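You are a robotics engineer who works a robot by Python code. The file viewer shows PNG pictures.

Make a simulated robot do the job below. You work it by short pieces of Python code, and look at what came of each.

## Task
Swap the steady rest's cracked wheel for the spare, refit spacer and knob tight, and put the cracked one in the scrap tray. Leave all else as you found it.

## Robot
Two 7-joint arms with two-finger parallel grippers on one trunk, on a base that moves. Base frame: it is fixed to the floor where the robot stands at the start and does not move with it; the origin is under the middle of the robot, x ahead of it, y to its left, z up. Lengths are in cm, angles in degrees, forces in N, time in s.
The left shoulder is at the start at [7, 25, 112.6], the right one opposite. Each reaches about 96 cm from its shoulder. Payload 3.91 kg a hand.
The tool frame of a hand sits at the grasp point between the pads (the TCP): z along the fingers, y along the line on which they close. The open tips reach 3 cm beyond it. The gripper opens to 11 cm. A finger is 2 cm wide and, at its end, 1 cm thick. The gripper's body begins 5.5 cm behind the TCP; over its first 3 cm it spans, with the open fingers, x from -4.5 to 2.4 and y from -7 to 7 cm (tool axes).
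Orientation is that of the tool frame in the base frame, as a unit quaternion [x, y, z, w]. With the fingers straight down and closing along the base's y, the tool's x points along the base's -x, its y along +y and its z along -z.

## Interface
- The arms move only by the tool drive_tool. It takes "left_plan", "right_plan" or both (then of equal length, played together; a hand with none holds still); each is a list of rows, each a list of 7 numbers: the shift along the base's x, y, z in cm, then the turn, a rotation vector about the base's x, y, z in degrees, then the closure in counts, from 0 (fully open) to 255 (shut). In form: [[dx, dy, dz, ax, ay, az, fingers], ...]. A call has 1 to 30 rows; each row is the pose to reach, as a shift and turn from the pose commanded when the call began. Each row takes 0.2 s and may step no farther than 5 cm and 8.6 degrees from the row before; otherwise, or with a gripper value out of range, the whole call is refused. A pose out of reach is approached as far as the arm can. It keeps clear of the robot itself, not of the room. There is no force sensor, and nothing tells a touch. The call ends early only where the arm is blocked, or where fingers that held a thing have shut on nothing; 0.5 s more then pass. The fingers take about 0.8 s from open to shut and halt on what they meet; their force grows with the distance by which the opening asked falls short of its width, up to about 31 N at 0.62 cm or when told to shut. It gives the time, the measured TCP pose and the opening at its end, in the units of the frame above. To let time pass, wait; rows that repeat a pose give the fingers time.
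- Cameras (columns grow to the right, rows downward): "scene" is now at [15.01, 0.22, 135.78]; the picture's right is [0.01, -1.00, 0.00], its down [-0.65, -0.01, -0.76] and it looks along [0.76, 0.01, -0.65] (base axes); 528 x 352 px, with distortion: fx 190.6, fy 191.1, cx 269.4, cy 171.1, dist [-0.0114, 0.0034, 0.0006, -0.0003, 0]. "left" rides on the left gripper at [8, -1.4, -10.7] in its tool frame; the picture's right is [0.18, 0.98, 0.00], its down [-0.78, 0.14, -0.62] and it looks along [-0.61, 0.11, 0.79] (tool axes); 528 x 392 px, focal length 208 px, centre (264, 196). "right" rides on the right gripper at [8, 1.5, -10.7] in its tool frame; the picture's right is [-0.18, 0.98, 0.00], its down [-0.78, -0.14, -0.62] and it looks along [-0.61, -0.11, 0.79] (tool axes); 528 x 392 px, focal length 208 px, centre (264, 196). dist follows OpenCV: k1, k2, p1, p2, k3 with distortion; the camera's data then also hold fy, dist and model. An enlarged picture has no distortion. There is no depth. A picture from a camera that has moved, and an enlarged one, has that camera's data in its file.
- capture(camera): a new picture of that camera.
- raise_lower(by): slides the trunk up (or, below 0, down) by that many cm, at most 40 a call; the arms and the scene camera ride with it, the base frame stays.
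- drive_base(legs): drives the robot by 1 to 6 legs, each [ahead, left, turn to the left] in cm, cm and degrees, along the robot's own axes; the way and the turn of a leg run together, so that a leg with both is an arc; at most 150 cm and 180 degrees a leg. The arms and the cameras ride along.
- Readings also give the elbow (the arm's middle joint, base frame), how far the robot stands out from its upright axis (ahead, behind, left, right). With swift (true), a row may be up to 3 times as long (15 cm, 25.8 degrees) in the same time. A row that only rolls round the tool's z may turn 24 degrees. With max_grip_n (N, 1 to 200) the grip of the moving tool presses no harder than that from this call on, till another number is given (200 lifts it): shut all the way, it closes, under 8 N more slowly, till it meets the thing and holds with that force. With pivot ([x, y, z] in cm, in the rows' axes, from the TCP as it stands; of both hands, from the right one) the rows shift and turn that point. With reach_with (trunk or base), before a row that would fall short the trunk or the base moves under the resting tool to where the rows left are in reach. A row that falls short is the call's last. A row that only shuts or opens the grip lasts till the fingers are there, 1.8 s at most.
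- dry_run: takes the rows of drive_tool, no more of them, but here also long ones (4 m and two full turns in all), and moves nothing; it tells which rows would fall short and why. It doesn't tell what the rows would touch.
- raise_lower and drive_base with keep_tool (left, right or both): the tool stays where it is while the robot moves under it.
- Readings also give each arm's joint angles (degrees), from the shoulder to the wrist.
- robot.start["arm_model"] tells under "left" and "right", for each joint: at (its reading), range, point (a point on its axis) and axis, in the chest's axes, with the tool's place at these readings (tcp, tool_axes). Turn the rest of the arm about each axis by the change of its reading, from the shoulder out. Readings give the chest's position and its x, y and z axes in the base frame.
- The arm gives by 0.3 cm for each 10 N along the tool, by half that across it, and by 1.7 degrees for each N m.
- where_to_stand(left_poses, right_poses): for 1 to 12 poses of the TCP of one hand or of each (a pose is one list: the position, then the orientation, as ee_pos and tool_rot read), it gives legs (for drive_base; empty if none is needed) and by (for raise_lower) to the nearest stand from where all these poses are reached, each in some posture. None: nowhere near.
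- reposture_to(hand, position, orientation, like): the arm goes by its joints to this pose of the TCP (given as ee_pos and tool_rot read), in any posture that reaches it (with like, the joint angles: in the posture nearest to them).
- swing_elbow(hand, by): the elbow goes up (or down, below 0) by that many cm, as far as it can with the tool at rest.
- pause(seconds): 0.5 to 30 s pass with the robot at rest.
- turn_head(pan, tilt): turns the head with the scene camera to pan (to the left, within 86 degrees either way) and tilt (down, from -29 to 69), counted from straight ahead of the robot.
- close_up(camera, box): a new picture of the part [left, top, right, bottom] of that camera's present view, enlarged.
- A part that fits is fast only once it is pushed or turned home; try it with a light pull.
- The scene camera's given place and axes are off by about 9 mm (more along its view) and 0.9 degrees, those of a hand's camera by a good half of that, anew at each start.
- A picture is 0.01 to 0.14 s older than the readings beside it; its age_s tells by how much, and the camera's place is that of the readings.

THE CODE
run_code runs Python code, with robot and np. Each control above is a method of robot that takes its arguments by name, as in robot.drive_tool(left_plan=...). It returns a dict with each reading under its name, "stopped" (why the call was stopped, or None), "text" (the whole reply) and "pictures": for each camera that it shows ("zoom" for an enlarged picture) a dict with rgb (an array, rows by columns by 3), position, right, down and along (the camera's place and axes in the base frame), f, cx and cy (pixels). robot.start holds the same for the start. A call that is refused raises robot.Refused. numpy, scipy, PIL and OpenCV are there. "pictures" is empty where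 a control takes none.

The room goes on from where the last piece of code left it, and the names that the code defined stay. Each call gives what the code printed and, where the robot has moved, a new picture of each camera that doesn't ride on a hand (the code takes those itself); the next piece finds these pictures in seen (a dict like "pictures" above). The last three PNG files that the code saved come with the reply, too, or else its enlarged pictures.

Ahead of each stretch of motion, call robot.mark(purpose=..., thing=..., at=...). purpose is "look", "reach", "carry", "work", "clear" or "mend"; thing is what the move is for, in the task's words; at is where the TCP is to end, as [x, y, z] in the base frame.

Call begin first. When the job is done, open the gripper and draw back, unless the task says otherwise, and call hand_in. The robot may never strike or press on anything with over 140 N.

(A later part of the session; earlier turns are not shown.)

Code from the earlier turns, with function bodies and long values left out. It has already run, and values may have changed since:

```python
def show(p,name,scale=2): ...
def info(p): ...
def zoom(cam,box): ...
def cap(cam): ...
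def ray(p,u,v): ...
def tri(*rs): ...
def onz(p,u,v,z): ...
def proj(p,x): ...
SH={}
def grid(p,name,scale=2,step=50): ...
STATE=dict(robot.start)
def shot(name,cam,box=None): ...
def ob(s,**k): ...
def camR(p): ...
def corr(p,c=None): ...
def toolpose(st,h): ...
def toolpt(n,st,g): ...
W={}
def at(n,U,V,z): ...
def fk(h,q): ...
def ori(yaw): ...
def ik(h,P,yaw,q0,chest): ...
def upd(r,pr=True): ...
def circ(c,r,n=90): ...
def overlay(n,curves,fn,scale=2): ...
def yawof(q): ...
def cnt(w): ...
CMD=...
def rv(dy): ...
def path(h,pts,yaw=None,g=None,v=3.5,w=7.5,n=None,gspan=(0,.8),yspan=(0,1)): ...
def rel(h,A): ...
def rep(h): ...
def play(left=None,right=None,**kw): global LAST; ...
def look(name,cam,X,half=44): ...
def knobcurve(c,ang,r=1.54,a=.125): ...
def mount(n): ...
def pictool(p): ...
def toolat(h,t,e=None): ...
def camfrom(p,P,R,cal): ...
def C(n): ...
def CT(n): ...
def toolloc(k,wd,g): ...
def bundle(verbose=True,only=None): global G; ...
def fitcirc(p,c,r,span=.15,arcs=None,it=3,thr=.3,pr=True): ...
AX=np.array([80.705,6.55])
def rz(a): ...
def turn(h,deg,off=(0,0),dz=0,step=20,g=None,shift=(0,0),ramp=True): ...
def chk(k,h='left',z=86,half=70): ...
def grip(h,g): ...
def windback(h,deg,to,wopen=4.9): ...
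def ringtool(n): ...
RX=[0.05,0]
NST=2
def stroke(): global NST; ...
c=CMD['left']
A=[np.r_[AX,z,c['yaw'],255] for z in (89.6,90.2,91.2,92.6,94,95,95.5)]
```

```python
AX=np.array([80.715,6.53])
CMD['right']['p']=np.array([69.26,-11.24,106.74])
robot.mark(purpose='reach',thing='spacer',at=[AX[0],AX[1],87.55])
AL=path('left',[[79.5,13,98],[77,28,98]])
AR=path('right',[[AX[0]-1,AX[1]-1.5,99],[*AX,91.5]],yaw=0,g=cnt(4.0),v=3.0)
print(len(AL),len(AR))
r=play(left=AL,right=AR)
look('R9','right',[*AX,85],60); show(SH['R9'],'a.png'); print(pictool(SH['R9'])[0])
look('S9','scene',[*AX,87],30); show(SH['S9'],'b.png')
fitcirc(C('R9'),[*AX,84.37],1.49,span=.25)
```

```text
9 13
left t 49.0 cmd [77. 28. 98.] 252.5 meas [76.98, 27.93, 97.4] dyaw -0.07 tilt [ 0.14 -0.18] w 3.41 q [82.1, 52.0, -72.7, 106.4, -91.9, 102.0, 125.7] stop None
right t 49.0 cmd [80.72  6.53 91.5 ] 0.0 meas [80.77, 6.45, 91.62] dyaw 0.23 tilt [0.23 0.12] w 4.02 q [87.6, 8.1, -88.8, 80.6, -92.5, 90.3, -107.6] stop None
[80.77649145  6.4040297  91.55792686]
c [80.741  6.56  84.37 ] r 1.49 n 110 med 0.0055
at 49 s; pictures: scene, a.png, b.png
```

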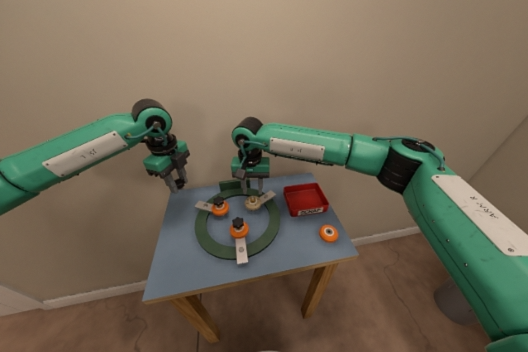

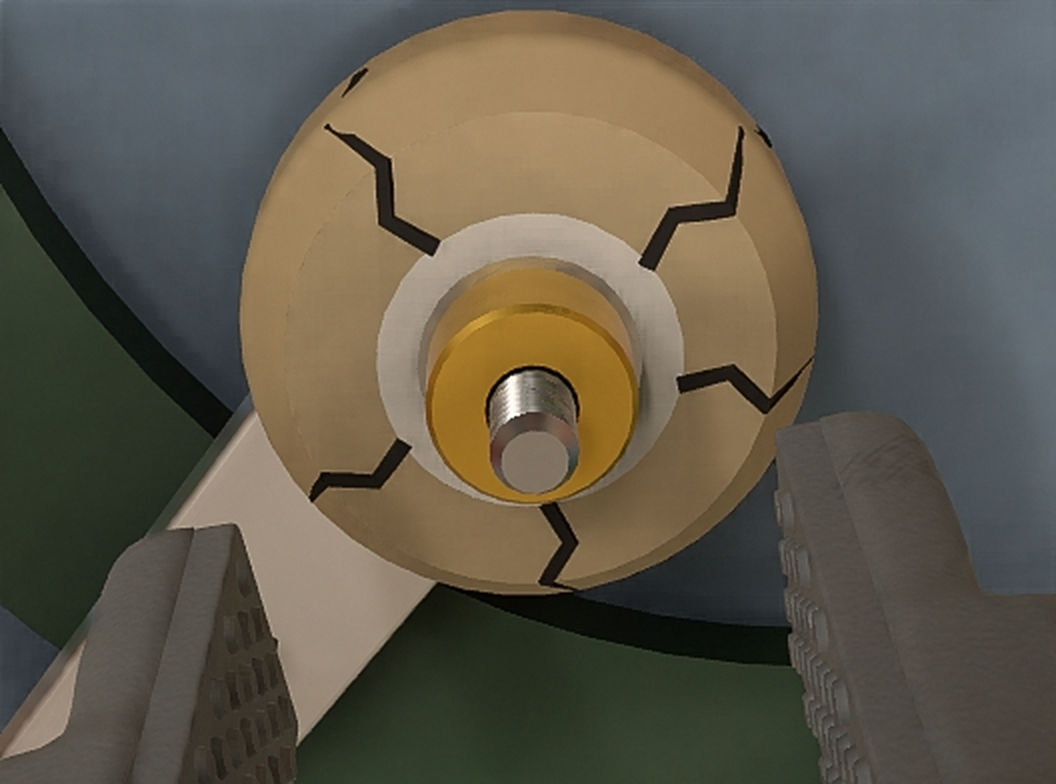

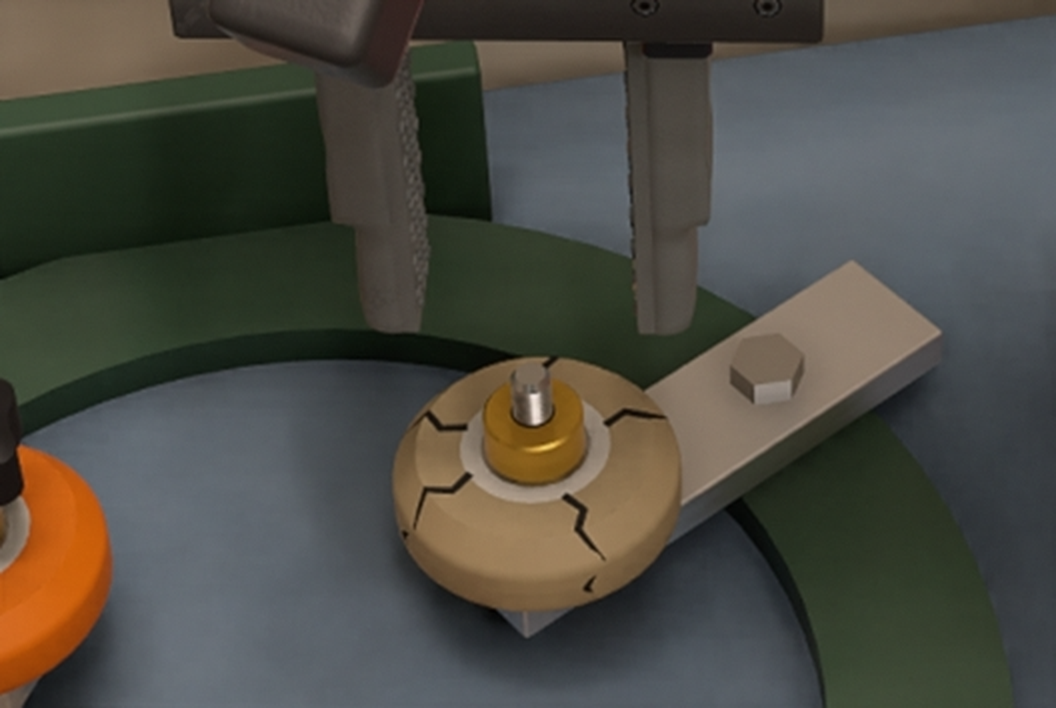

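```python
ob('R9',ST=(535,461),C3=(437,249),C1=(646,266),C2=(678,385),C4=(404,443),C5=(548,505),R_fpm=(238,523),R_fpp=(776,429))
ob('S9',ST=(531,377),C3=(566,496),C1=(470,476),C2=(466,428),C4=(606,423),RB=(767,358),RAf=(853,260),RAn=(942,332),R_fpp=(421,332),R_fpm=(638,333))
bundle(only=['ST','C1','C3','RB','SP'])
fitcirc(C('R9'),[*AX,84.37],1.49); fitcirc(C('R9'),[*AX,85.37],.94,span=.05); fitcirc(C('R9'),W['ST'],.28,span=.05)
```

```text
cost 109.7 254
scene [-0.14  0.14  0.59  0.86  0.56  0.23] [0.08 0.09 0.09 0.08 0.07 0.07]
left [-0.1   0.16  0.13  0.07 -0.48  0.18] [0.02 0.03 0.04 0.08 0.06 0.05]
right [-0.28  0.1   1.28  0.05 -0.49  0.33] [0.02 0.03 0.04 0.09 0.06 0.05]
G [ 0.96  0.07  3.    2.31  4.58  2.52 -6.4 ]
C1 [79.95  7.77 84.33] [0.03 0.02 0.06]
C3 [79.41  5.84 84.36] [0.03 0.02 0.06]
RB [84.8   2.02 82.55] [0.03 0.03 0.06]
SP [ 70.15 -18.21  82.15] [0.04 0.04 0.07]
ST [80.74  6.52 86.38] [0.03 0.02 0.06]
('left', 0.0) [0.02 0.05 0.06 0.05 0.01 0.03] [ 57.22  26.55 104.61]
('left', 2.4) [-0.03 -0.05 -0.07 -0.02  0.06 -0.04] [ 77.52  26.83 104.6 ]
('left', 5.5) [ 0.04  0.01  0.01  0.01 -0.01 -0.04] [80.54  6.76 92.16]
('left', 7.4) [ 0.    0.02 -0.01  0.01 -0.    0.01] [80.83  6.41 88.49]
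('left', 9.1) [ 0.11 -0.01  0.11 -0.02 -0.02 -0.03] [80.85  6.54 88.54]
('left', 39.9) [-0.01  0.08 -0.03  0.01 -0.    0.01] [80.73  6.52 88.78]
('left', 43.4) [-0.05  0.01 -0.    0.    0.01  0.  ] [80.65  6.53 89.21]
('left', 45.2) [-0.04 -0.01  0.02 -0.01  0.01 -0.  ] [80.64  6.42 95.33]
('right', 0.0) [-0.02 -0.09 -0.1  -0.05 -0.05 -0.01] [ 48.78 -11.51 106.72]
('right', 2.4) [ 0.01  0.02 -0.02  0.01  0.01  0.  ] [ 69.26 -11.21 106.74]
('right', 49.0) [-0.03 -0.03  0.02  0.    0.01  0.02] [80.74  6.37 91.58]
('scene', 0.0) [-0.01  0.    0.    0.03  0.02  0.02] 
('scene', 2.4) [ 0.01 -0.01 -0.02 -0.   -0.01 -0.03] 
('scene', 5.5) [ 0.01  0.01  0.01 -0.01  0.   -0.01] 
('scene', 45.2) [ 0.    0.    0.01  0.   -0.    0.01] 
('scene', 49.0) [-0.01 -0.   -0.   -0.   -0.    0.01] 
c [80.719  6.526 84.37 ] r 1.491 n 112 med 0.004
c [80.716  6.498 85.37 ] r 0.957 n 112 med 0.0067
c [80.761  6.52  86.379] r 0.299 n 113 med 0.0037
at 49 s; pictures: none, as the robot has not moved
```

```python
AX=np.array([80.725,6.52])
CMD['right']['p']=np.array([80.74,6.40,91.58])
A=path('right',[[*AX,87.53]],v=1.5); A.append(np.r_[A[-1][:4],255])
r=play(right=A)
RBOX=[215,130,315,204]
shot('R10','right',RBOX); show(SH['R10'],'a.png'); print(pictool(SH['R10'])[0])
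look('S10','scene',[*AX,86],30); show(SH['S10'],'b.png')
fitcirc(CT('R10'),[0,0,3.18],1.49,span=.25,arcs=[(-40,40),(150,210)]); fitcirc(CT('R10'),[0,0,2.18],.95,span=.15); fitcirc(CT('R10'),[0,0,1.14],.3,span=.1)
```

```text
right t 50.7 cmd [80.72  6.52 87.53] 0.0 meas [80.52, 6.66, 87.51] dyaw 0.23 tilt [0.34 0.  ] w 1.86 q [84.6, 7.7, -90.9, 79.9, -94.9, 87.5, -107.7] stop None
[80.59393754  6.62555846 87.57235535]
c [-0.173 -0.038  3.18 ] r 1.541 n 58 med 0.0042
c [-0.132 -0.     2.18 ] r 0.941 n 98 med 0.0029
c [-0.048 -0.027  1.14 ] r 0.397 n 105 med 0.005
at 51 s; pictures: scene, a.png, b.png
```

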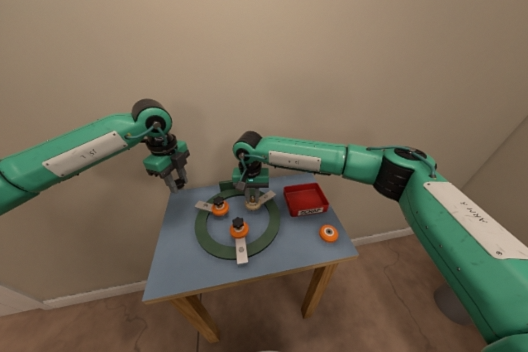

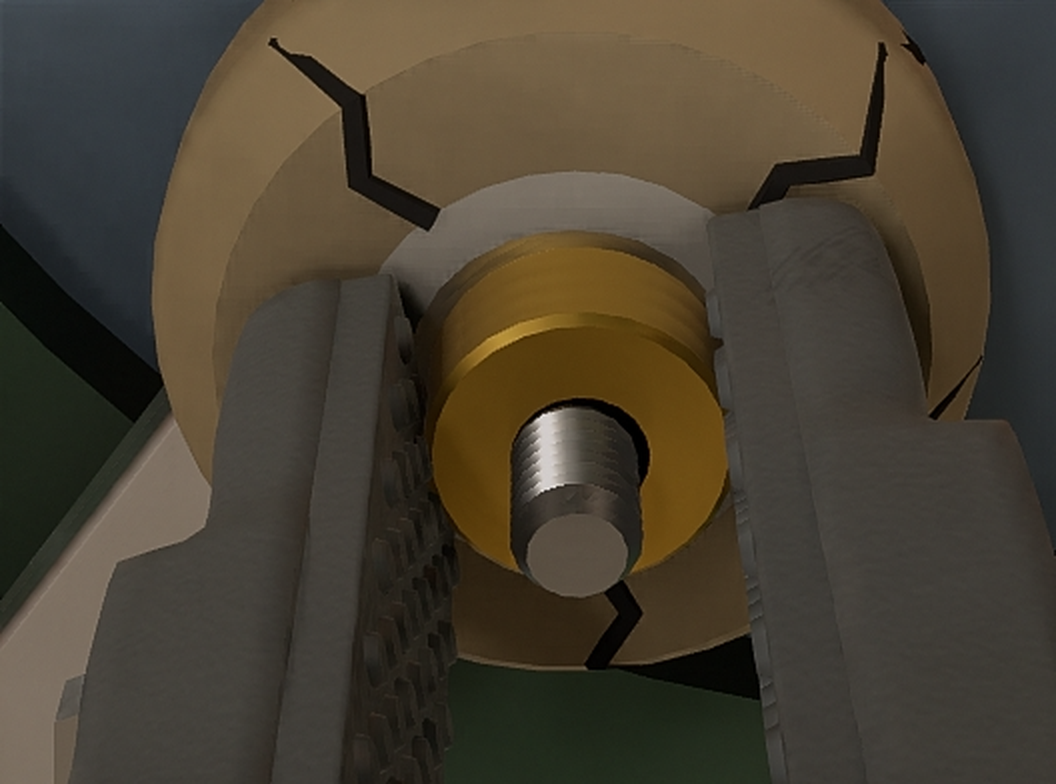

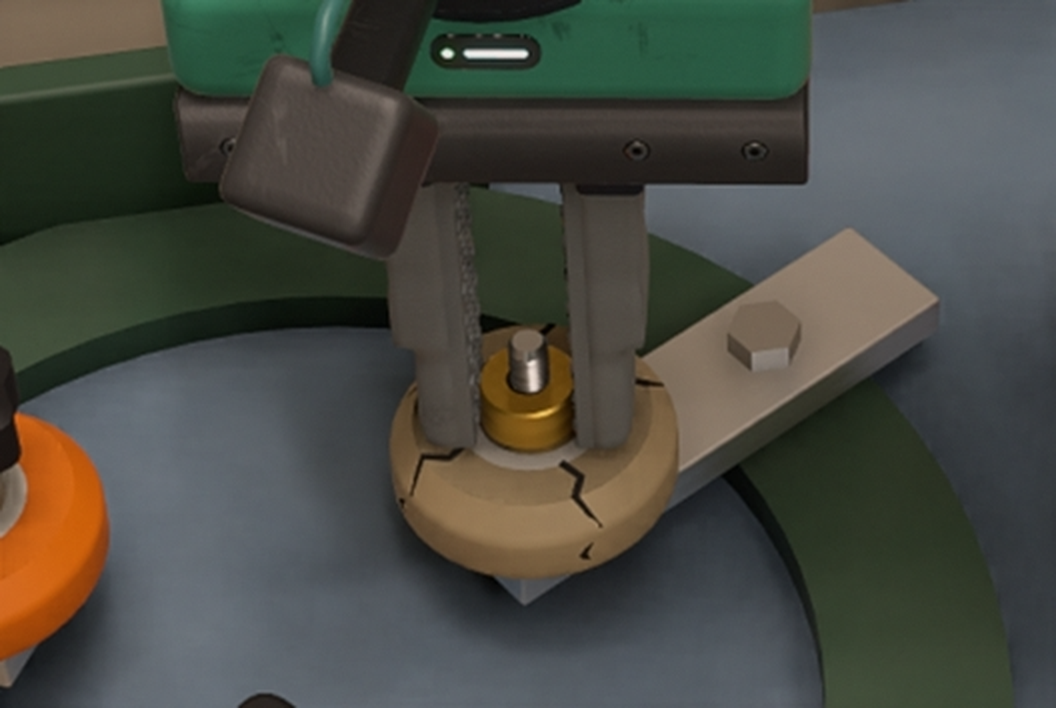

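```python
SPOT=np.array([69.0,-7.0])
robot.mark(purpose='carry',thing='spacer',at=[*SPOT,83.1])
def chain(h,A,*args,**kw):
    """append a path that starts at the last row of A"""
    old=CMD[h]; CMD[h]=dict(p=np.array(A[-1][:3]),yaw=float(A[-1][3]),g=float(A[-1][4]))
    try: return list(A)+path(h,*args,**kw)
    finally: CMD[h]=old
a=AX+[0,-.06]
A=[np.r_[a,z,0,255] for z in (87.8,88.4,89.2,90.1)]
A=chain('right',A,[[*a,94],[*SPOT,93],[*SPOT,83.6]])
A+=[np.r_[SPOT,z,0,255] for z in (83.25,83.1)]
print(len(A)); print(np.array(A)[:,:3].round(1))
r=play(right=A)
shot('R11','right',RBOX); show(SH['R11'],'a.png'); print(pictool(SH['R11'])[0])
look('S11','scene',[*SPOT,81],30); show(SH['S11'],'b.png')
fitcirc(CT('R11'),[-.13,0,2.18],.95,span=.1)
```

```text
16
[[80.7  6.5 87.8]
 [80.7  6.5 88.4]
 [80.7  6.5 89.2]
 [80.7  6.5 90.1]
 [80.6  6.3 91.2]
 [79.6  5.2 92.7]
 [77.8  3.1 93.4]
 [75.7  0.7 93.5]
 [73.4 -2.  93.2]
 [71.3 -4.4 91.9]
 [69.9 -6.  89.5]
 [69.2 -6.8 86.9]
 [69.  -7.  84.8]
 [69.  -7.  83.6]
 [69.  -7.  83.2]
 [69.  -7.  83.1]]
right t 54.0 cmd [69.  -7.  83.1] 0.0 meas [68.92, -6.8, 83.23] dyaw 0.23 tilt [0.34 0.  ] w 1.85 q [79.7, 30.4, -93.8, 113.1, -101.7, 85.2, -96.6] stop None
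[68.90883034 -6.84916852 83.33526897]
c [-0.131 -0.001  2.18 ] r 0.94 n 111 med 0.002
at 54 s; pictures: scene, a.png, b.png
```

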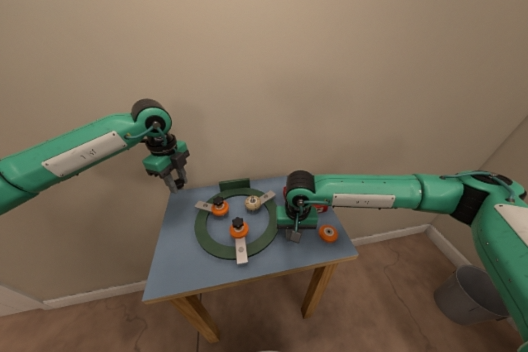

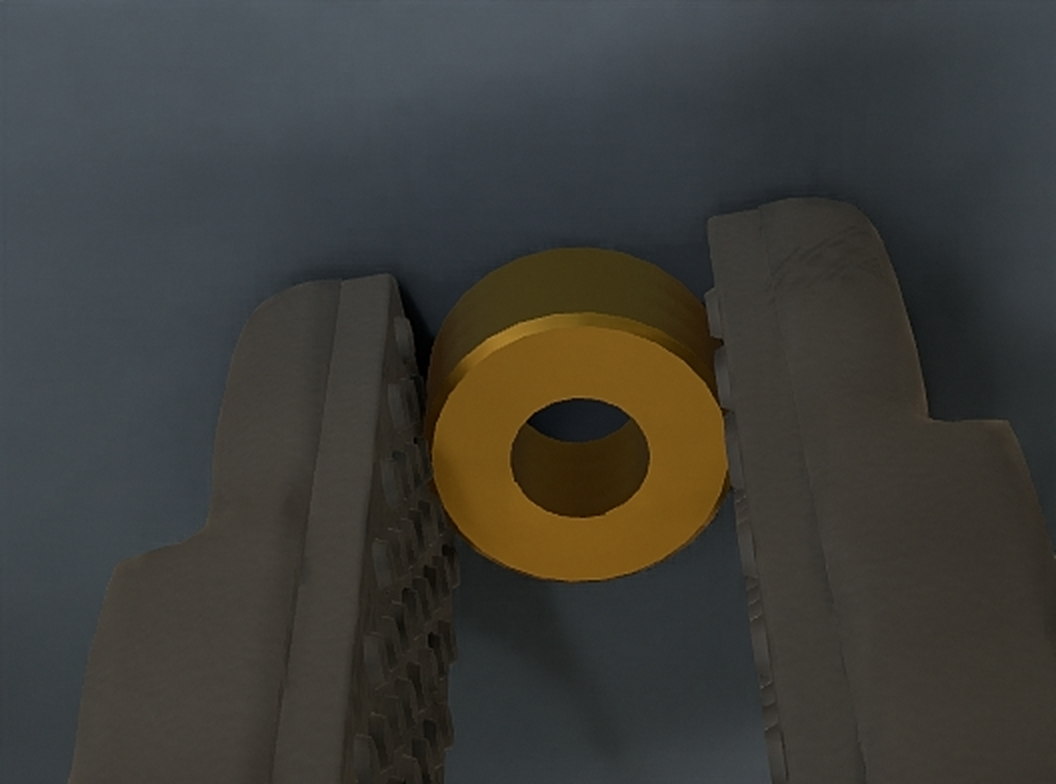

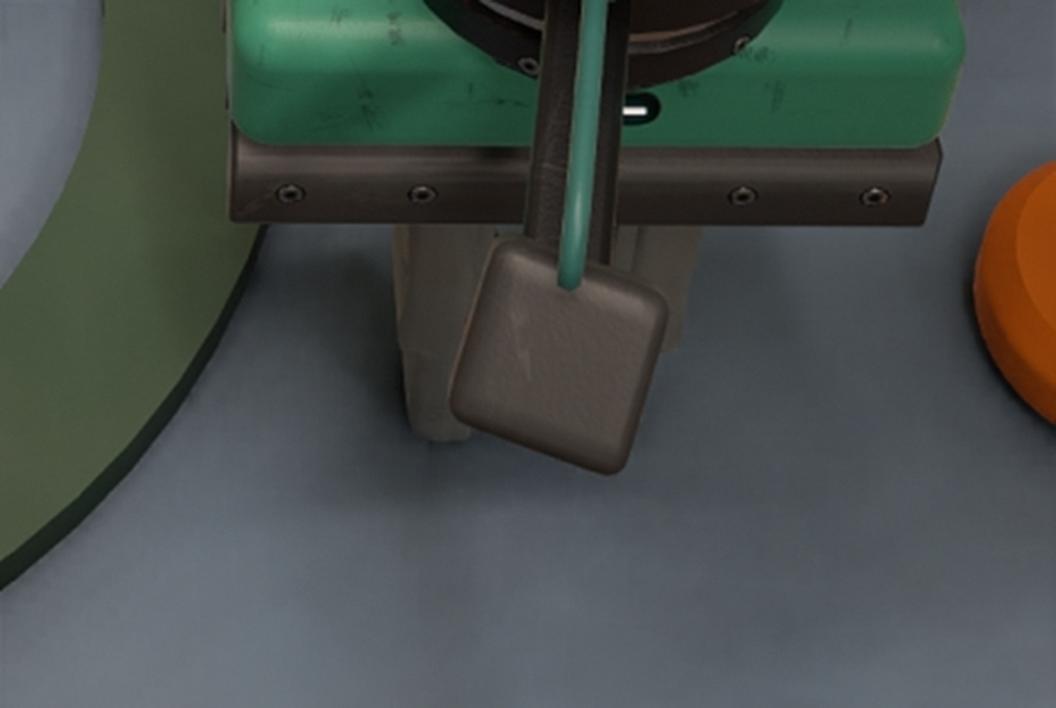

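```python
CMD['right']['p']=np.array([68.92,-6.87,83.2]); SPOT=np.array([68.92,-6.87])
r=play(right=[np.r_[SPOT,83.03,0,255],np.r_[SPOT,83.03,0,cnt(3.6)]])
shot('R12','right',RBOX); print(pictool(SH['R12'])[0]); fitcirc(CT('R12'),[-.13,0,2.18],.95,span=.15); SPC,_=fitcirc(C('R12'),[69.05,-6.85,80.92],.94,span=.2)
robot.mark(purpose='reach',thing='cracked wheel',at=[*AX,85.4])
A=path('right',[[*SPOT,93],[*AX,96],[*AX,85.4]],g=cnt(8.4),gspan=(.1,.5)); print(np.array(A).round(1))
```

```text
right t 55.2 cmd [68.92 -6.87 83.03] 0.0 meas [68.8, -6.99, 83.08] dyaw 0.23 tilt [0.34 0.  ] w 3.54 q [79.6, 30.4, -93.9, 113.0, -101.8, 85.1, -96.6] stop None
[68.85996841 -6.81571492 83.1643893 ]
c [-0.212  0.009  2.18 ] r 0.949 n 107 med 0.0024
c [69.104 -6.812 80.92 ] r 0.953 n 107 med 0.0021
[[ 68.9  -6.9  84.    0.  171.5]
 [ 69.   -6.7  85.7   0.  156.6]
 [ 69.4  -6.3  87.9   0.  135.2]
 [ 70.2  -5.5  90.4   0.  113.8]
 [ 71.6  -3.9  92.6   0.   92.4]
 [ 73.5  -1.7  94.    0.   71. ]
 [ 75.6   0.7  94.7   0.   60.3]
 [ 77.7   3.1  94.4   0.   60.3]
 [ 79.4   5.   92.7   0.   60.3]
 [ 80.3   6.   90.3   0.   60.3]
 [ 80.6   6.4  88.1   0.   60.3]
 [ 80.7   6.5  86.4   0.   60.3]
 [ 80.7   6.5  85.4   0.   60.3]]
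at 55 s; pictures: scene, 107_zoom.png
```

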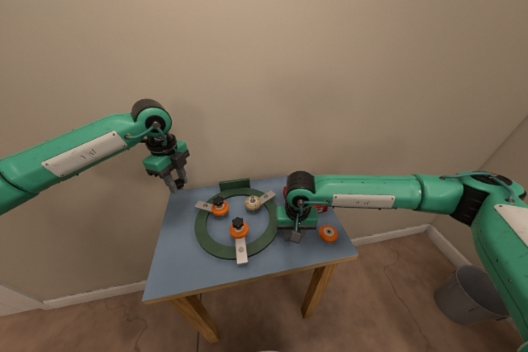

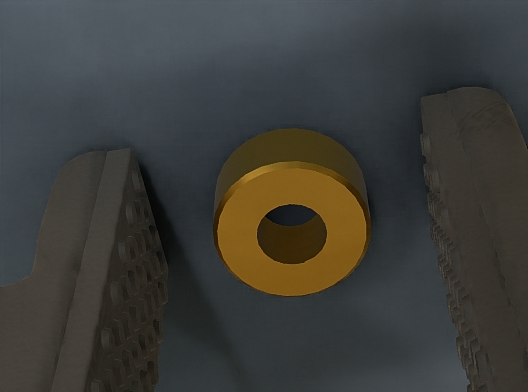

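```python
A=path('right',[[*SPOT,93],[*AX,96],[*AX,85.5]],g=cnt(8.4),gspan=(.1,.5),v=3.2)
r=play(right=A)
WBOX=[170,100,360,241]
shot('R13','right',WBOX); show(SH['R13'],'a.png'); print(pictool(SH['R13'])[0])
fitcirc(CT('R13'),[0,0,1.1],1.49,span=.25); fitcirc(CT('R13'),[0,0,1.1],1.1,span=.2)
look('S13','scene',[*AX,84],36); show(SH['S13'],'b.png')
```

```text
right t 58.8 cmd [80.72  6.52 85.5 ] 0.0 meas [80.76, 6.73, 85.29] dyaw -0.11 tilt [ 0.11 -0.11] w 8.45 q [82.6, 7.5, -91.3, 79.2, -96.9, 86.4, -107.6] stop None
[80.70264118  6.73002608 85.43238947]
c [-0.184 -0.112  1.1  ] r 1.517 n 110 med 0.0033
c [-0.186 -0.115  1.1  ] r 1.11 n 105 med 0.0047
at 59 s; pictures: scene, a.png, b.png
```

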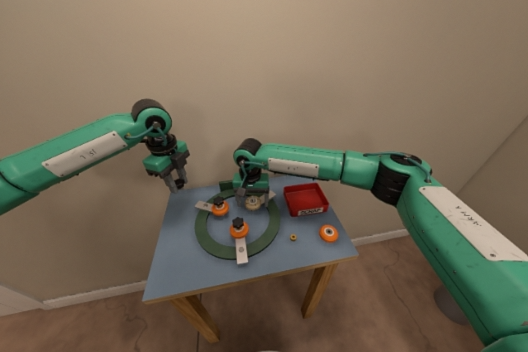

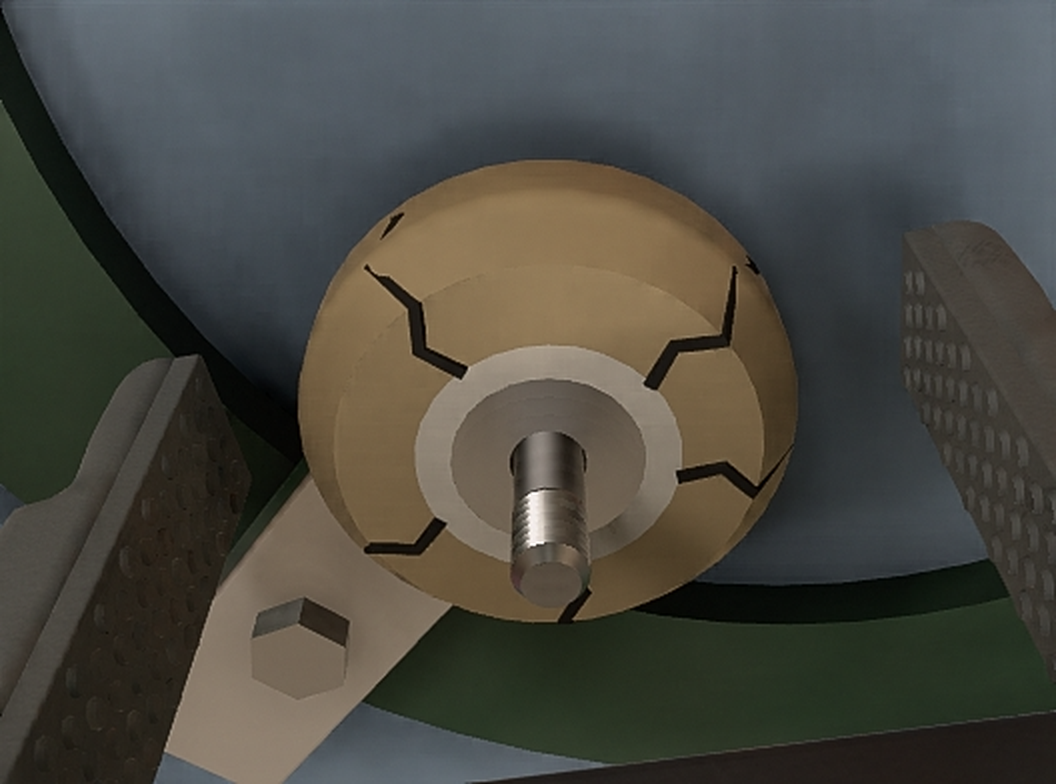

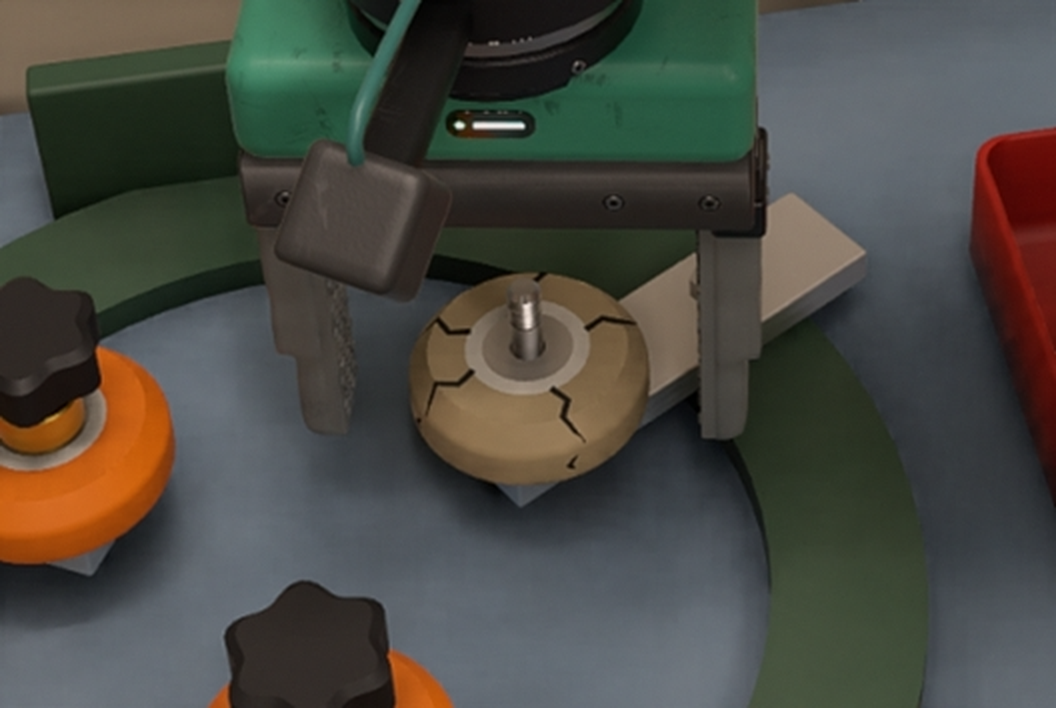

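```python
CMD['right']['p']=np.array([AX[0]-.04,AX[1]+.1,85.32])
r=play(right=[np.r_[AX,85.45,0,cnt(7.0)],np.r_[AX,85.45,0,255]])
shot('R14','right',WBOX); show(SH['R14'],'a.png'); print(pictool(SH['R14'])[0])
def ring3d(n,c0,R=1.495,span=.2,**k):
    p=CT(n); c,r=fitcirc(p,c0,R,span=span,pr=False,**k); o=p['position']; X=o+(c-o)*R/r; print(n,'flat',c.round(3),round(r,3),'3d',X.round(3)); return X
X=ring3d('R14',[0,0,1.05])
for a,b in [((681,125),(634,388)),((832,104),(508,424)),((889,205),(458,338)),((714,232),(603,285))]:
    print(tri(ray(C('S1b'),a[0]/2,a[1]/2),ray(C('R1'),b[0]/2,b[1]/2)))
```

```text
right t 59.8 cmd [80.72  6.52 85.45] 0.0 meas [80.74, 6.44, 85.5] dyaw -0.12 tilt [ 0.34 -0.23] w 5.6 q [82.7, 7.6, -91.2, 79.2, -96.7, 86.6, -107.7] stop None
[80.6958105   6.54910719 85.55683966]
R14 flat [-0.052 -0.003  1.05 ] 1.491 3d [-0.07  -0.006  1.078]
(array([88.39, -4.68, 83.73]), [0.04, 0.04])
(array([ 90.26, -17.7 ,  84.48]), [0.05, 0.05])
(array([ 79.77, -20.17,  83.8 ]), [0.05, 0.05])
(array([77.41, -6.74, 83.21]), [0.07, 0.07])
at 60 s; pictures: scene, a.png
```

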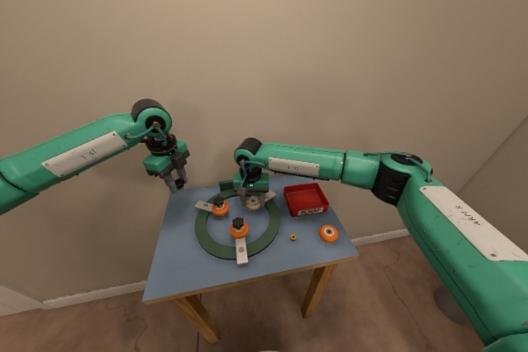

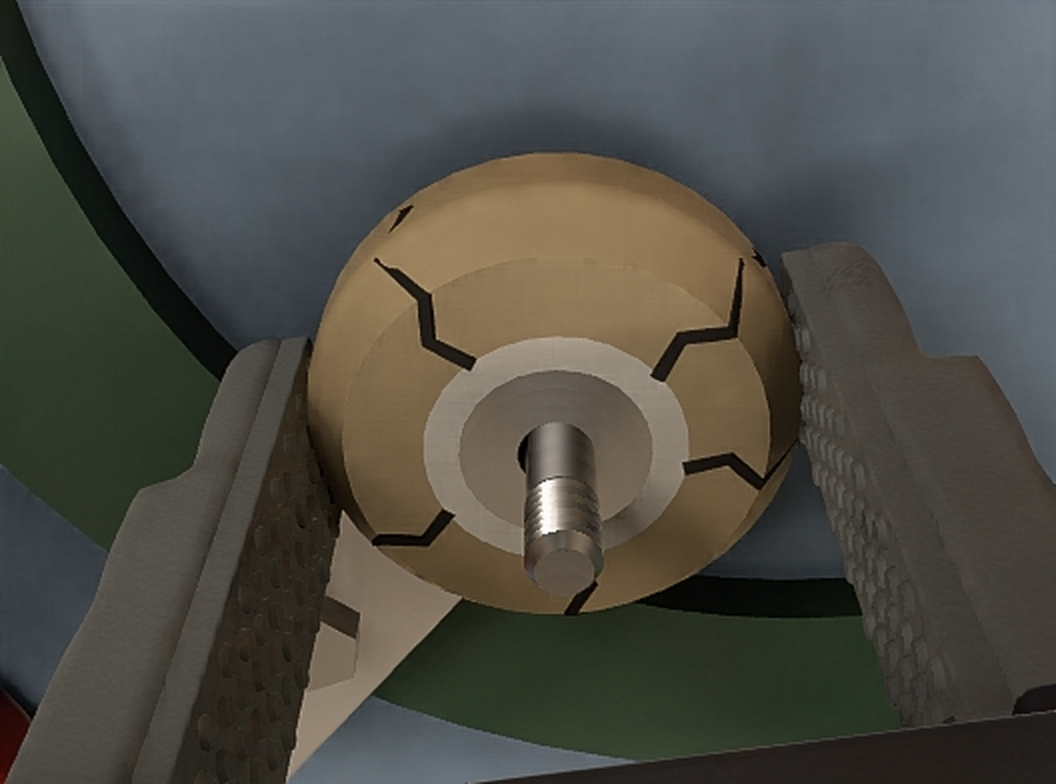

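```python
TRAY=np.array([84.0,-12.4])
robot.mark(purpose='carry',thing='cracked wheel',at=[*TRAY,83.6])
CMD['right']['p']=np.array([AX[0]-.03,AX[1]-.06,85.46])
r=play(right=[np.r_[AX,z,0,255] for z in (85.7,86.2,86.9,87.7,88.6,89.6,90.6,91.4)])
shot('R15','right',WBOX); show(SH['R15'],'a.png'); print(pictool(SH['R15'])[0]); X=ring3d('R15',[0,0,1.05])
look('S15','scene',[*AX,86],36); overlay('S15',[W[k] for k in('RB','RAf','RAn','ST')],'b.png')
```

```text
right t 61.8 cmd [80.72  6.52 91.4 ] 0.0 meas [80.88, 6.53, 91.5] dyaw -0.12 tilt [ 0.34 -0.23] w 5.6 q [87.1, 7.8, -88.4, 80.1, -93.1, 90.9, -107.4] stop None
[80.86316311  6.52041497 91.60492225]
R15 flat [-0.052 -0.004  1.05 ] 1.492 3d [-0.069 -0.006  1.075]
at 62 s; pictures: scene, a.png, b.png
```

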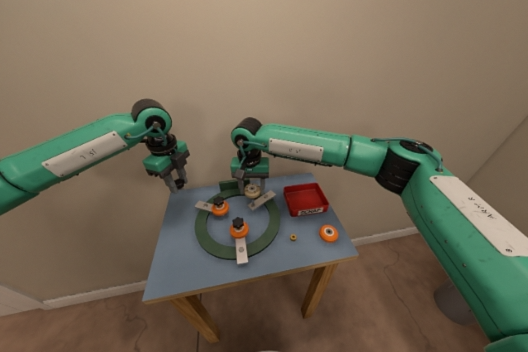

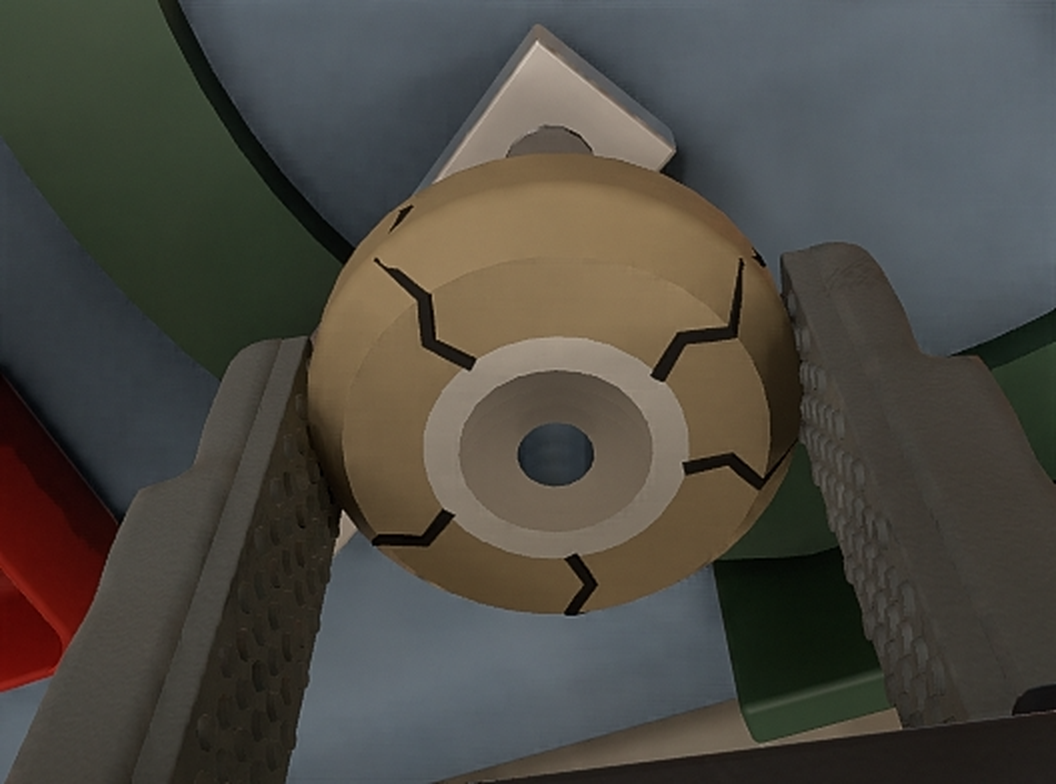

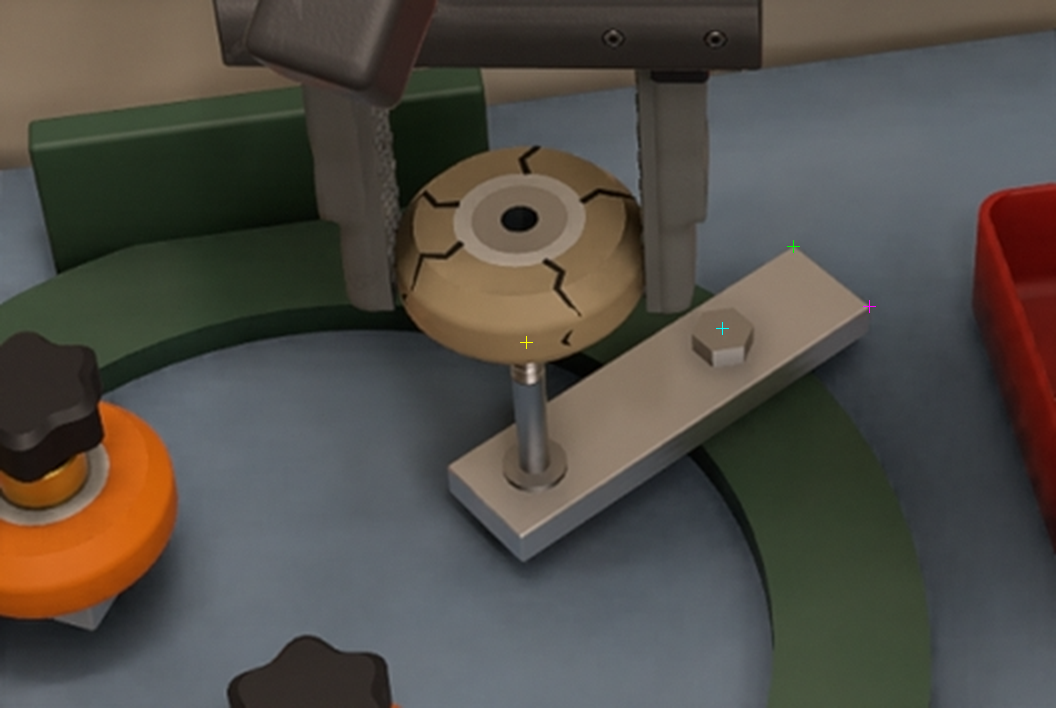

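```python
ob('R15',RI1=(539,42),RI2=(675,151)); ob('S15',RI1=(522,538),RI2=(447,467),RB=(722,329),RAf=(794,247),RAn=(870,307))
CMD['right']['p']=np.array([80.8,6.52,91.48])
A=path('right',[[81.5,2,93],[*TRAY,93],[*TRAY,84.2]]); A+=[np.r_[TRAY,z,0,255] for z in (83.75,83.55)]
print(np.array(A)[:,:3].round(1))
r=play(right=A)
shot('R16','right',WBOX); print(pictool(SH['R16'])[0]); X=ring3d('R16',[0,0,1.05]); shot('R16f','right'); show(SH['R16f'],'a.png')
look('S16','scene',[*AX,84],36); show(SH['S16'],'b.png')
look('S16t','scene',[*TRAY,82],44); show(SH['S16t'],'c.png')
```

```text
[[ 81.    5.4  91.8]
 [ 81.3   3.4  92.3]
 [ 81.7   0.8  92.7]
 [ 82.3  -2.4  92.9]
 [ 82.8  -5.7  93. ]
 [ 83.4  -9.   92.2]
 [ 83.8 -11.2  90. ]
 [ 83.9 -12.1  87.4]
 [ 84.  -12.4  85.4]
 [ 84.  -12.4  84.2]
 [ 84.  -12.4  83.8]
 [ 84.  -12.4  83.6]]
right t 64.6 cmd [ 84.   -12.4   83.55] 0.0 meas [83.84, -12.58, 83.58] dyaw -0.12 tilt [ 0.23 -0.23] w 5.6 q [81.4, 29.8, -91.5, 88.2, -97.4, 84.1, -120.8] stop None
[ 83.92527024 -12.38319191  83.75817918]
R16 flat [-0.053 -0.004  1.05 ] 1.492 3d [-0.068 -0.006  1.074]
at 65 s; pictures: scene, a.png, b.png, c.png
```

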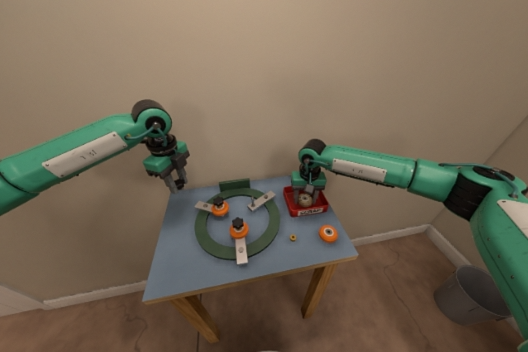

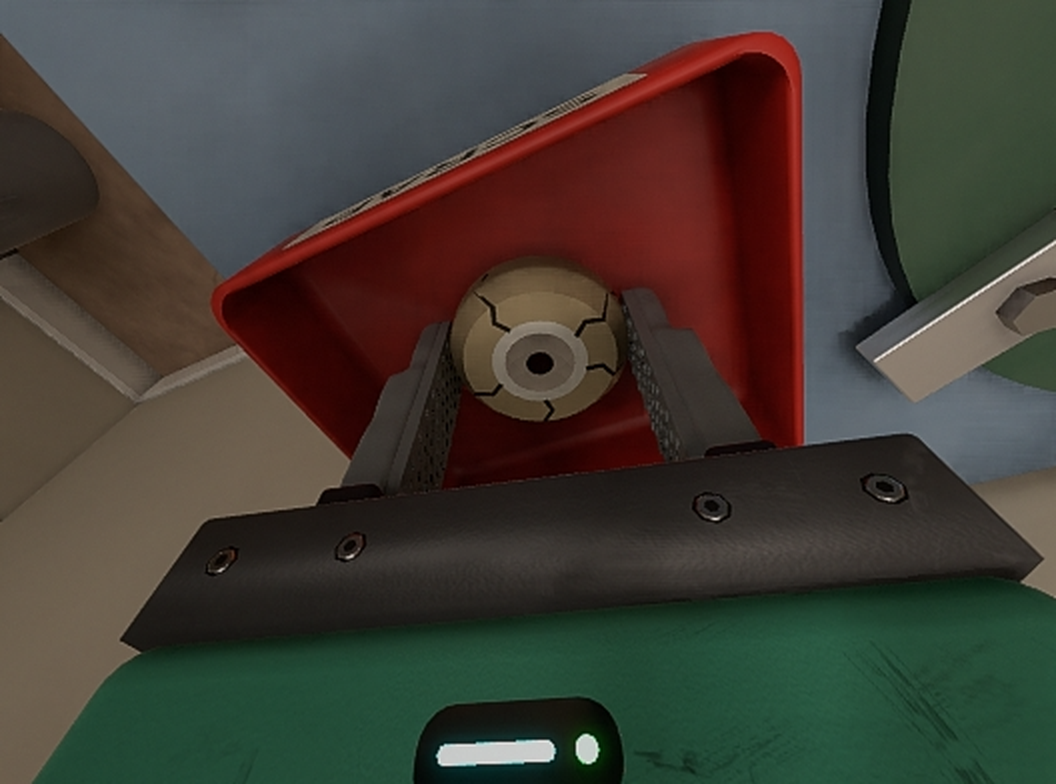

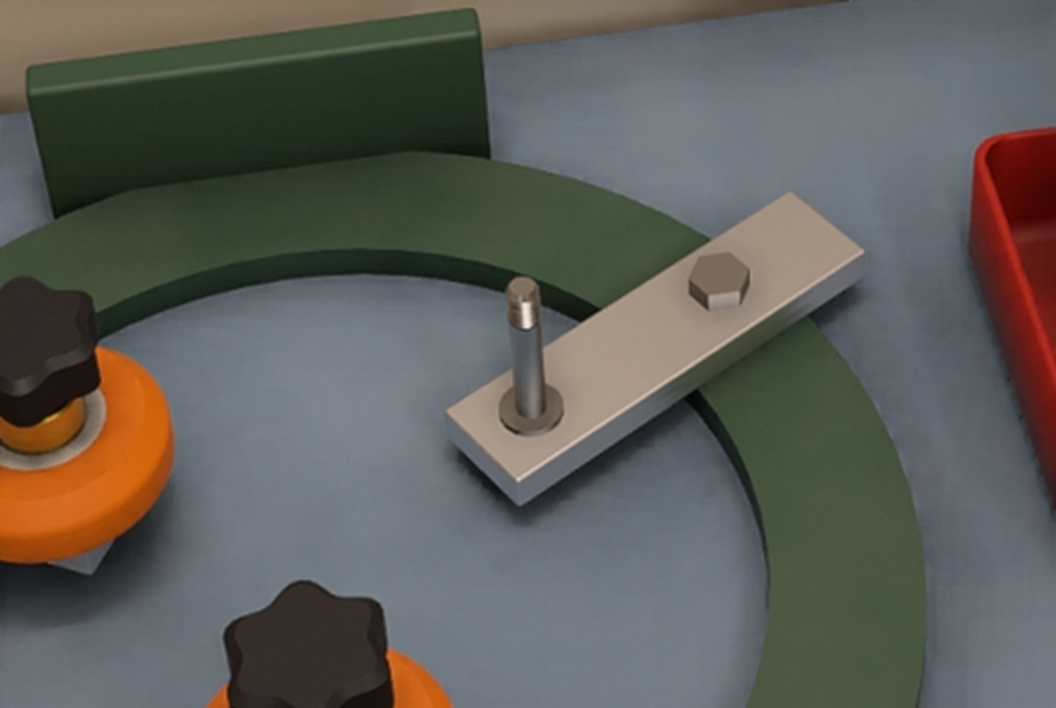

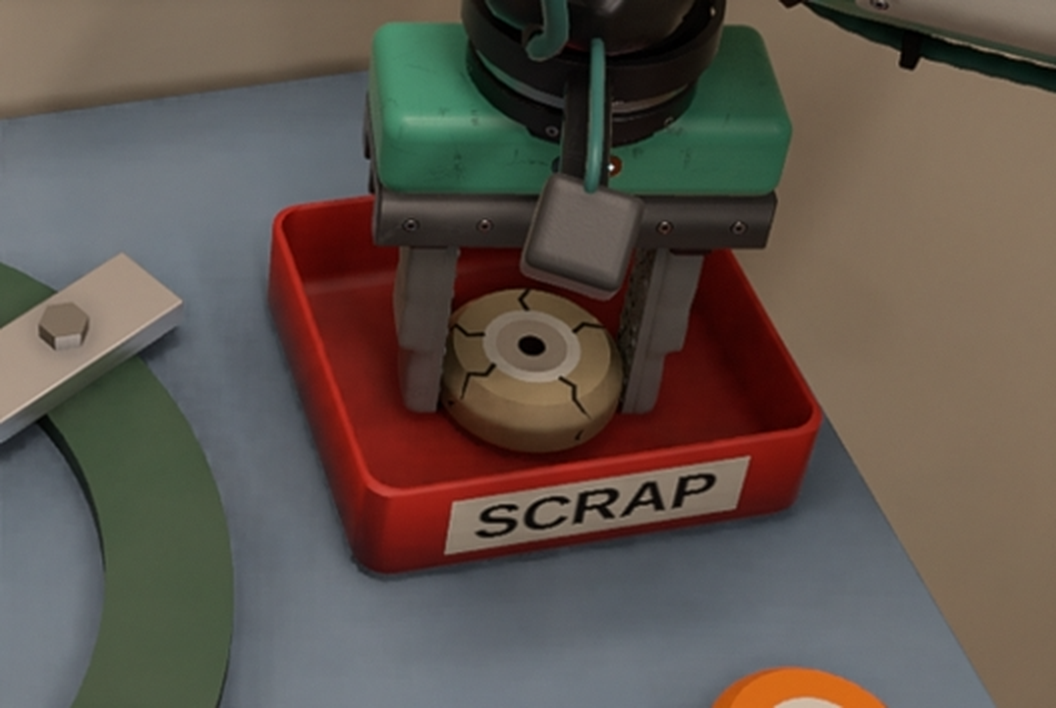

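```python
SPA=np.array([70.15,-18.21])
r=play(right=[np.r_[TRAY,83.47,0,cnt(7.6)]])
shot('R17','right',WBOX); X=ring3d('R17',[0,0,1.05])
robot.mark(purpose='reach',thing='spare wheel',at=[*SPA,83.35])
A=path('right',[[*TRAY,92],[*SPA,92],[*SPA,83.4]],g=cnt(8.8),gspan=(.3,.6),v=3.2); print(np.array(A).round(1))
r=play(right=A)
shot('R18','right',WBOX); show(SH['R18'],'a.png'); print(pictool(SH['R18'])[0]); X=ring3d('R18',[0,0,1.15],span=.25); X2=ring3d('R18',X,R=1.095,span=.1)
look('S18t','scene',[*TRAY,82],44); show(SH['S18t'],'c.png')
```

```text
right t 65.1 cmd [ 84.   -12.4   83.47] 0.0 meas [83.94, -12.53, 83.52] dyaw -0.12 tilt [ 0.34 -0.23] w 7.62 q [81.3, 29.8, -91.6, 88.1, -97.4, 84.0, -120.9] stop None
R17 flat [-0.111  0.029  1.05 ] 1.506 3d [-0.057  0.037  0.97 ]
[[ 84.  -12.4  84.4   0.   78.8]
 [ 83.8 -12.5  86.    0.   78.8]
 [ 83.3 -12.7  88.1   0.   78.8]
 [ 82.  -13.2  90.2   0.   75.7]
 [ 79.8 -14.2  91.6   0.   68. ]
 [ 77.  -15.3  92.    0.   60.3]
 [ 74.3 -16.4  91.6   0.   52.5]
 [ 72.1 -17.4  90.1   0.   51. ]
 [ 70.9 -17.9  88.    0.   51. ]
 [ 70.3 -18.1  85.9   0.   51. ]
 [ 70.2 -18.2  84.3   0.   51. ]
 [ 70.2 -18.2  83.4   0.   51. ]]
right t 68.5 cmd [ 70.15 -18.21  83.4 ] 0.0 meas [70.02, -18.35, 83.37] dyaw -0.11 tilt [ 0.11 -0.23] w 8.71 q [79.2, 46.6, -93.2, 117.0, -102.0, 83.7, -108.4] stop None
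[ 69.96469264 -18.32570155  83.42492952]
R18 flat [-0.181  0.163  1.15 ] 1.495 3d [-0.181  0.163  1.15 ]
R18 flat [-0.181  0.164  1.15 ] 1.089 3d [-0.222  0.159  1.21 ]
at 69 s; pictures: scene, a.png, c.png
```

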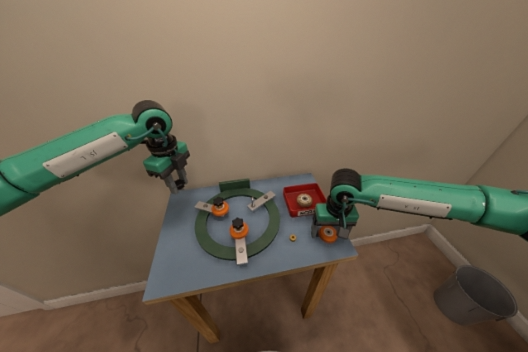

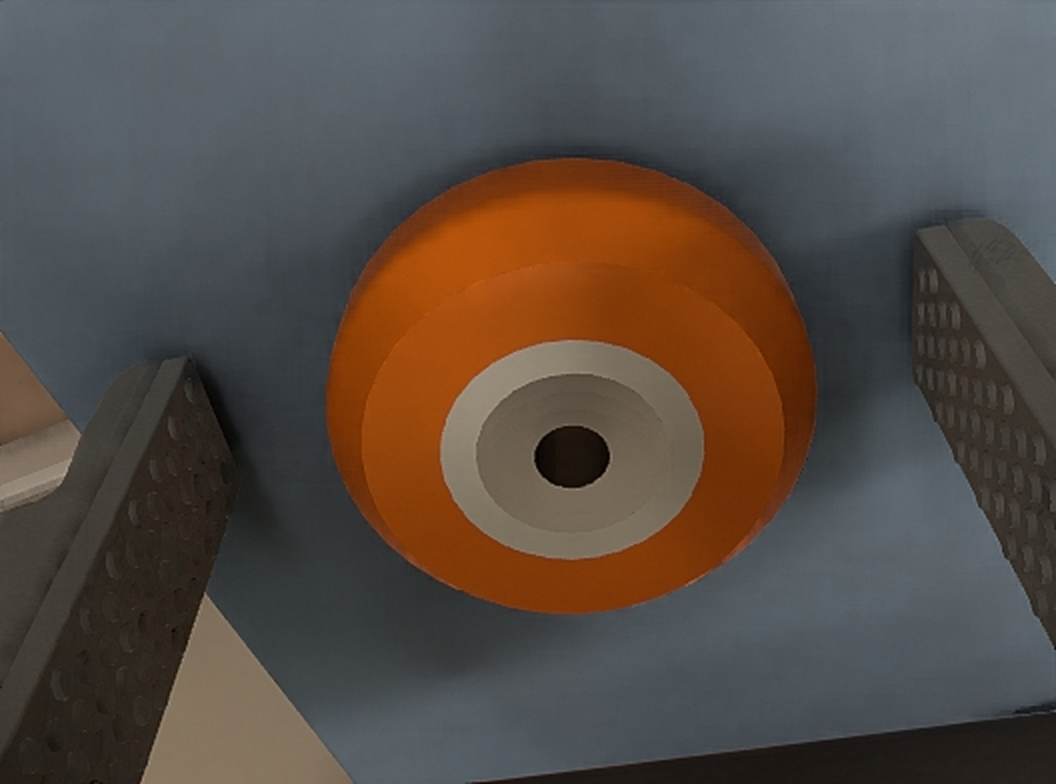

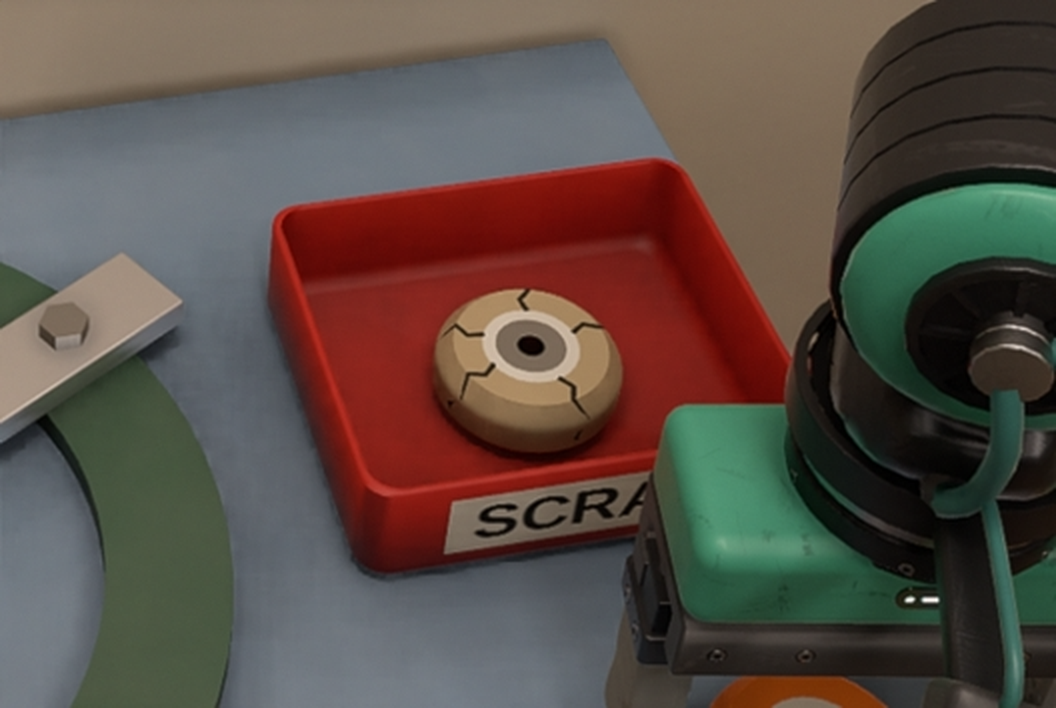

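```python
CMD['right']['p']=np.array([SPA[0]-.15,SPA[1]-.15,83.4])
r=play(right=[np.r_[SPA,83.35,0,cnt(7.2)],np.r_[SPA,83.35,0,255]])
shot('R19','right',WBOX); X=ring3d('R19',[0,0,1.1])
assert 5.3<STATE['right_width']<6.3
robot.mark(purpose='carry',thing='spare wheel',at=[*AX,85.5])
A=path('right',[[*SPA,94],[AX[0]-1,AX[1]-2,95],[*AX,93],[*AX,90.6]],v=3.2); A+=[np.r_[AX,90.25,0,255]]; print(np.array(A).round(1))
r=play(right=A)
shot('R20','right',WBOX); show(SH['R20'],'a.png'); print(pictool(SH['R20'])[0]); X=ring3d('R20',X)
look('S20','scene',[*AX,86],30); show(SH['S20'],'b.png')
shot('R20z','right',[222,100,310,165]); show(SH['R20z'],'c.png')
```

```text
right t 69.7 cmd [ 70.15 -18.21  83.35] 0.0 meas [70.36, -18.22, 83.45] dyaw -0.11 tilt [ 0.23 -0.11] w 5.64 q [79.1, 46.3, -93.1, 116.4, -101.7, 83.7, -108.8] stop None
R19 flat [0.067 0.007 1.1  ] 1.491 3d [0.048 0.005 1.129]
[[ 70.2 -18.2  84.2   0.  255. ]
 [ 70.2 -18.1  85.6   0.  255. ]
 [ 70.4 -17.7  87.5   0.  255. ]
 [ 70.7 -16.8  89.6   0.  255. ]
 [ 71.4 -15.3  91.6   0.  255. ]
 [ 72.3 -13.1  93.1   0.  255. ]
 [ 73.4 -10.4  94.    0.  255. ]
 [ 74.6  -7.6  94.5   0.  255. ]
 [ 75.8  -4.8  94.6   0.  255. ]
 [ 77.   -2.   94.7   0.  255. ]
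 [ 78.1   0.6  94.7   0.  255. ]
 [ 79.1   3.   94.6   0.  255. ]
 [ 80.    5.1  94.2   0.  255. ]
 [ 80.6   6.2  92.9   0.  255. ]
 [ 80.7   6.5  91.5   0.  255. ]
 [ 80.7   6.5  90.6   0.  255. ]
 [ 80.7   6.5  90.2   0.  255. ]]
right t 74.2 cmd [80.72  6.52 90.25] 0.0 meas [80.74, 6.52, 90.4] dyaw -0.0 tilt [ 0.23 -0.23] w 5.64 q [86.2, 7.8, -89.3, 80.2, -93.8, 89.6, -107.4] stop None
[80.77556573  6.54675858 90.43038012]
R20 flat [0.047 0.005 1.129] 1.495 3d [0.049 0.005 1.126]
at 74 s; pictures: scene, a.png, b.png, c.png
```

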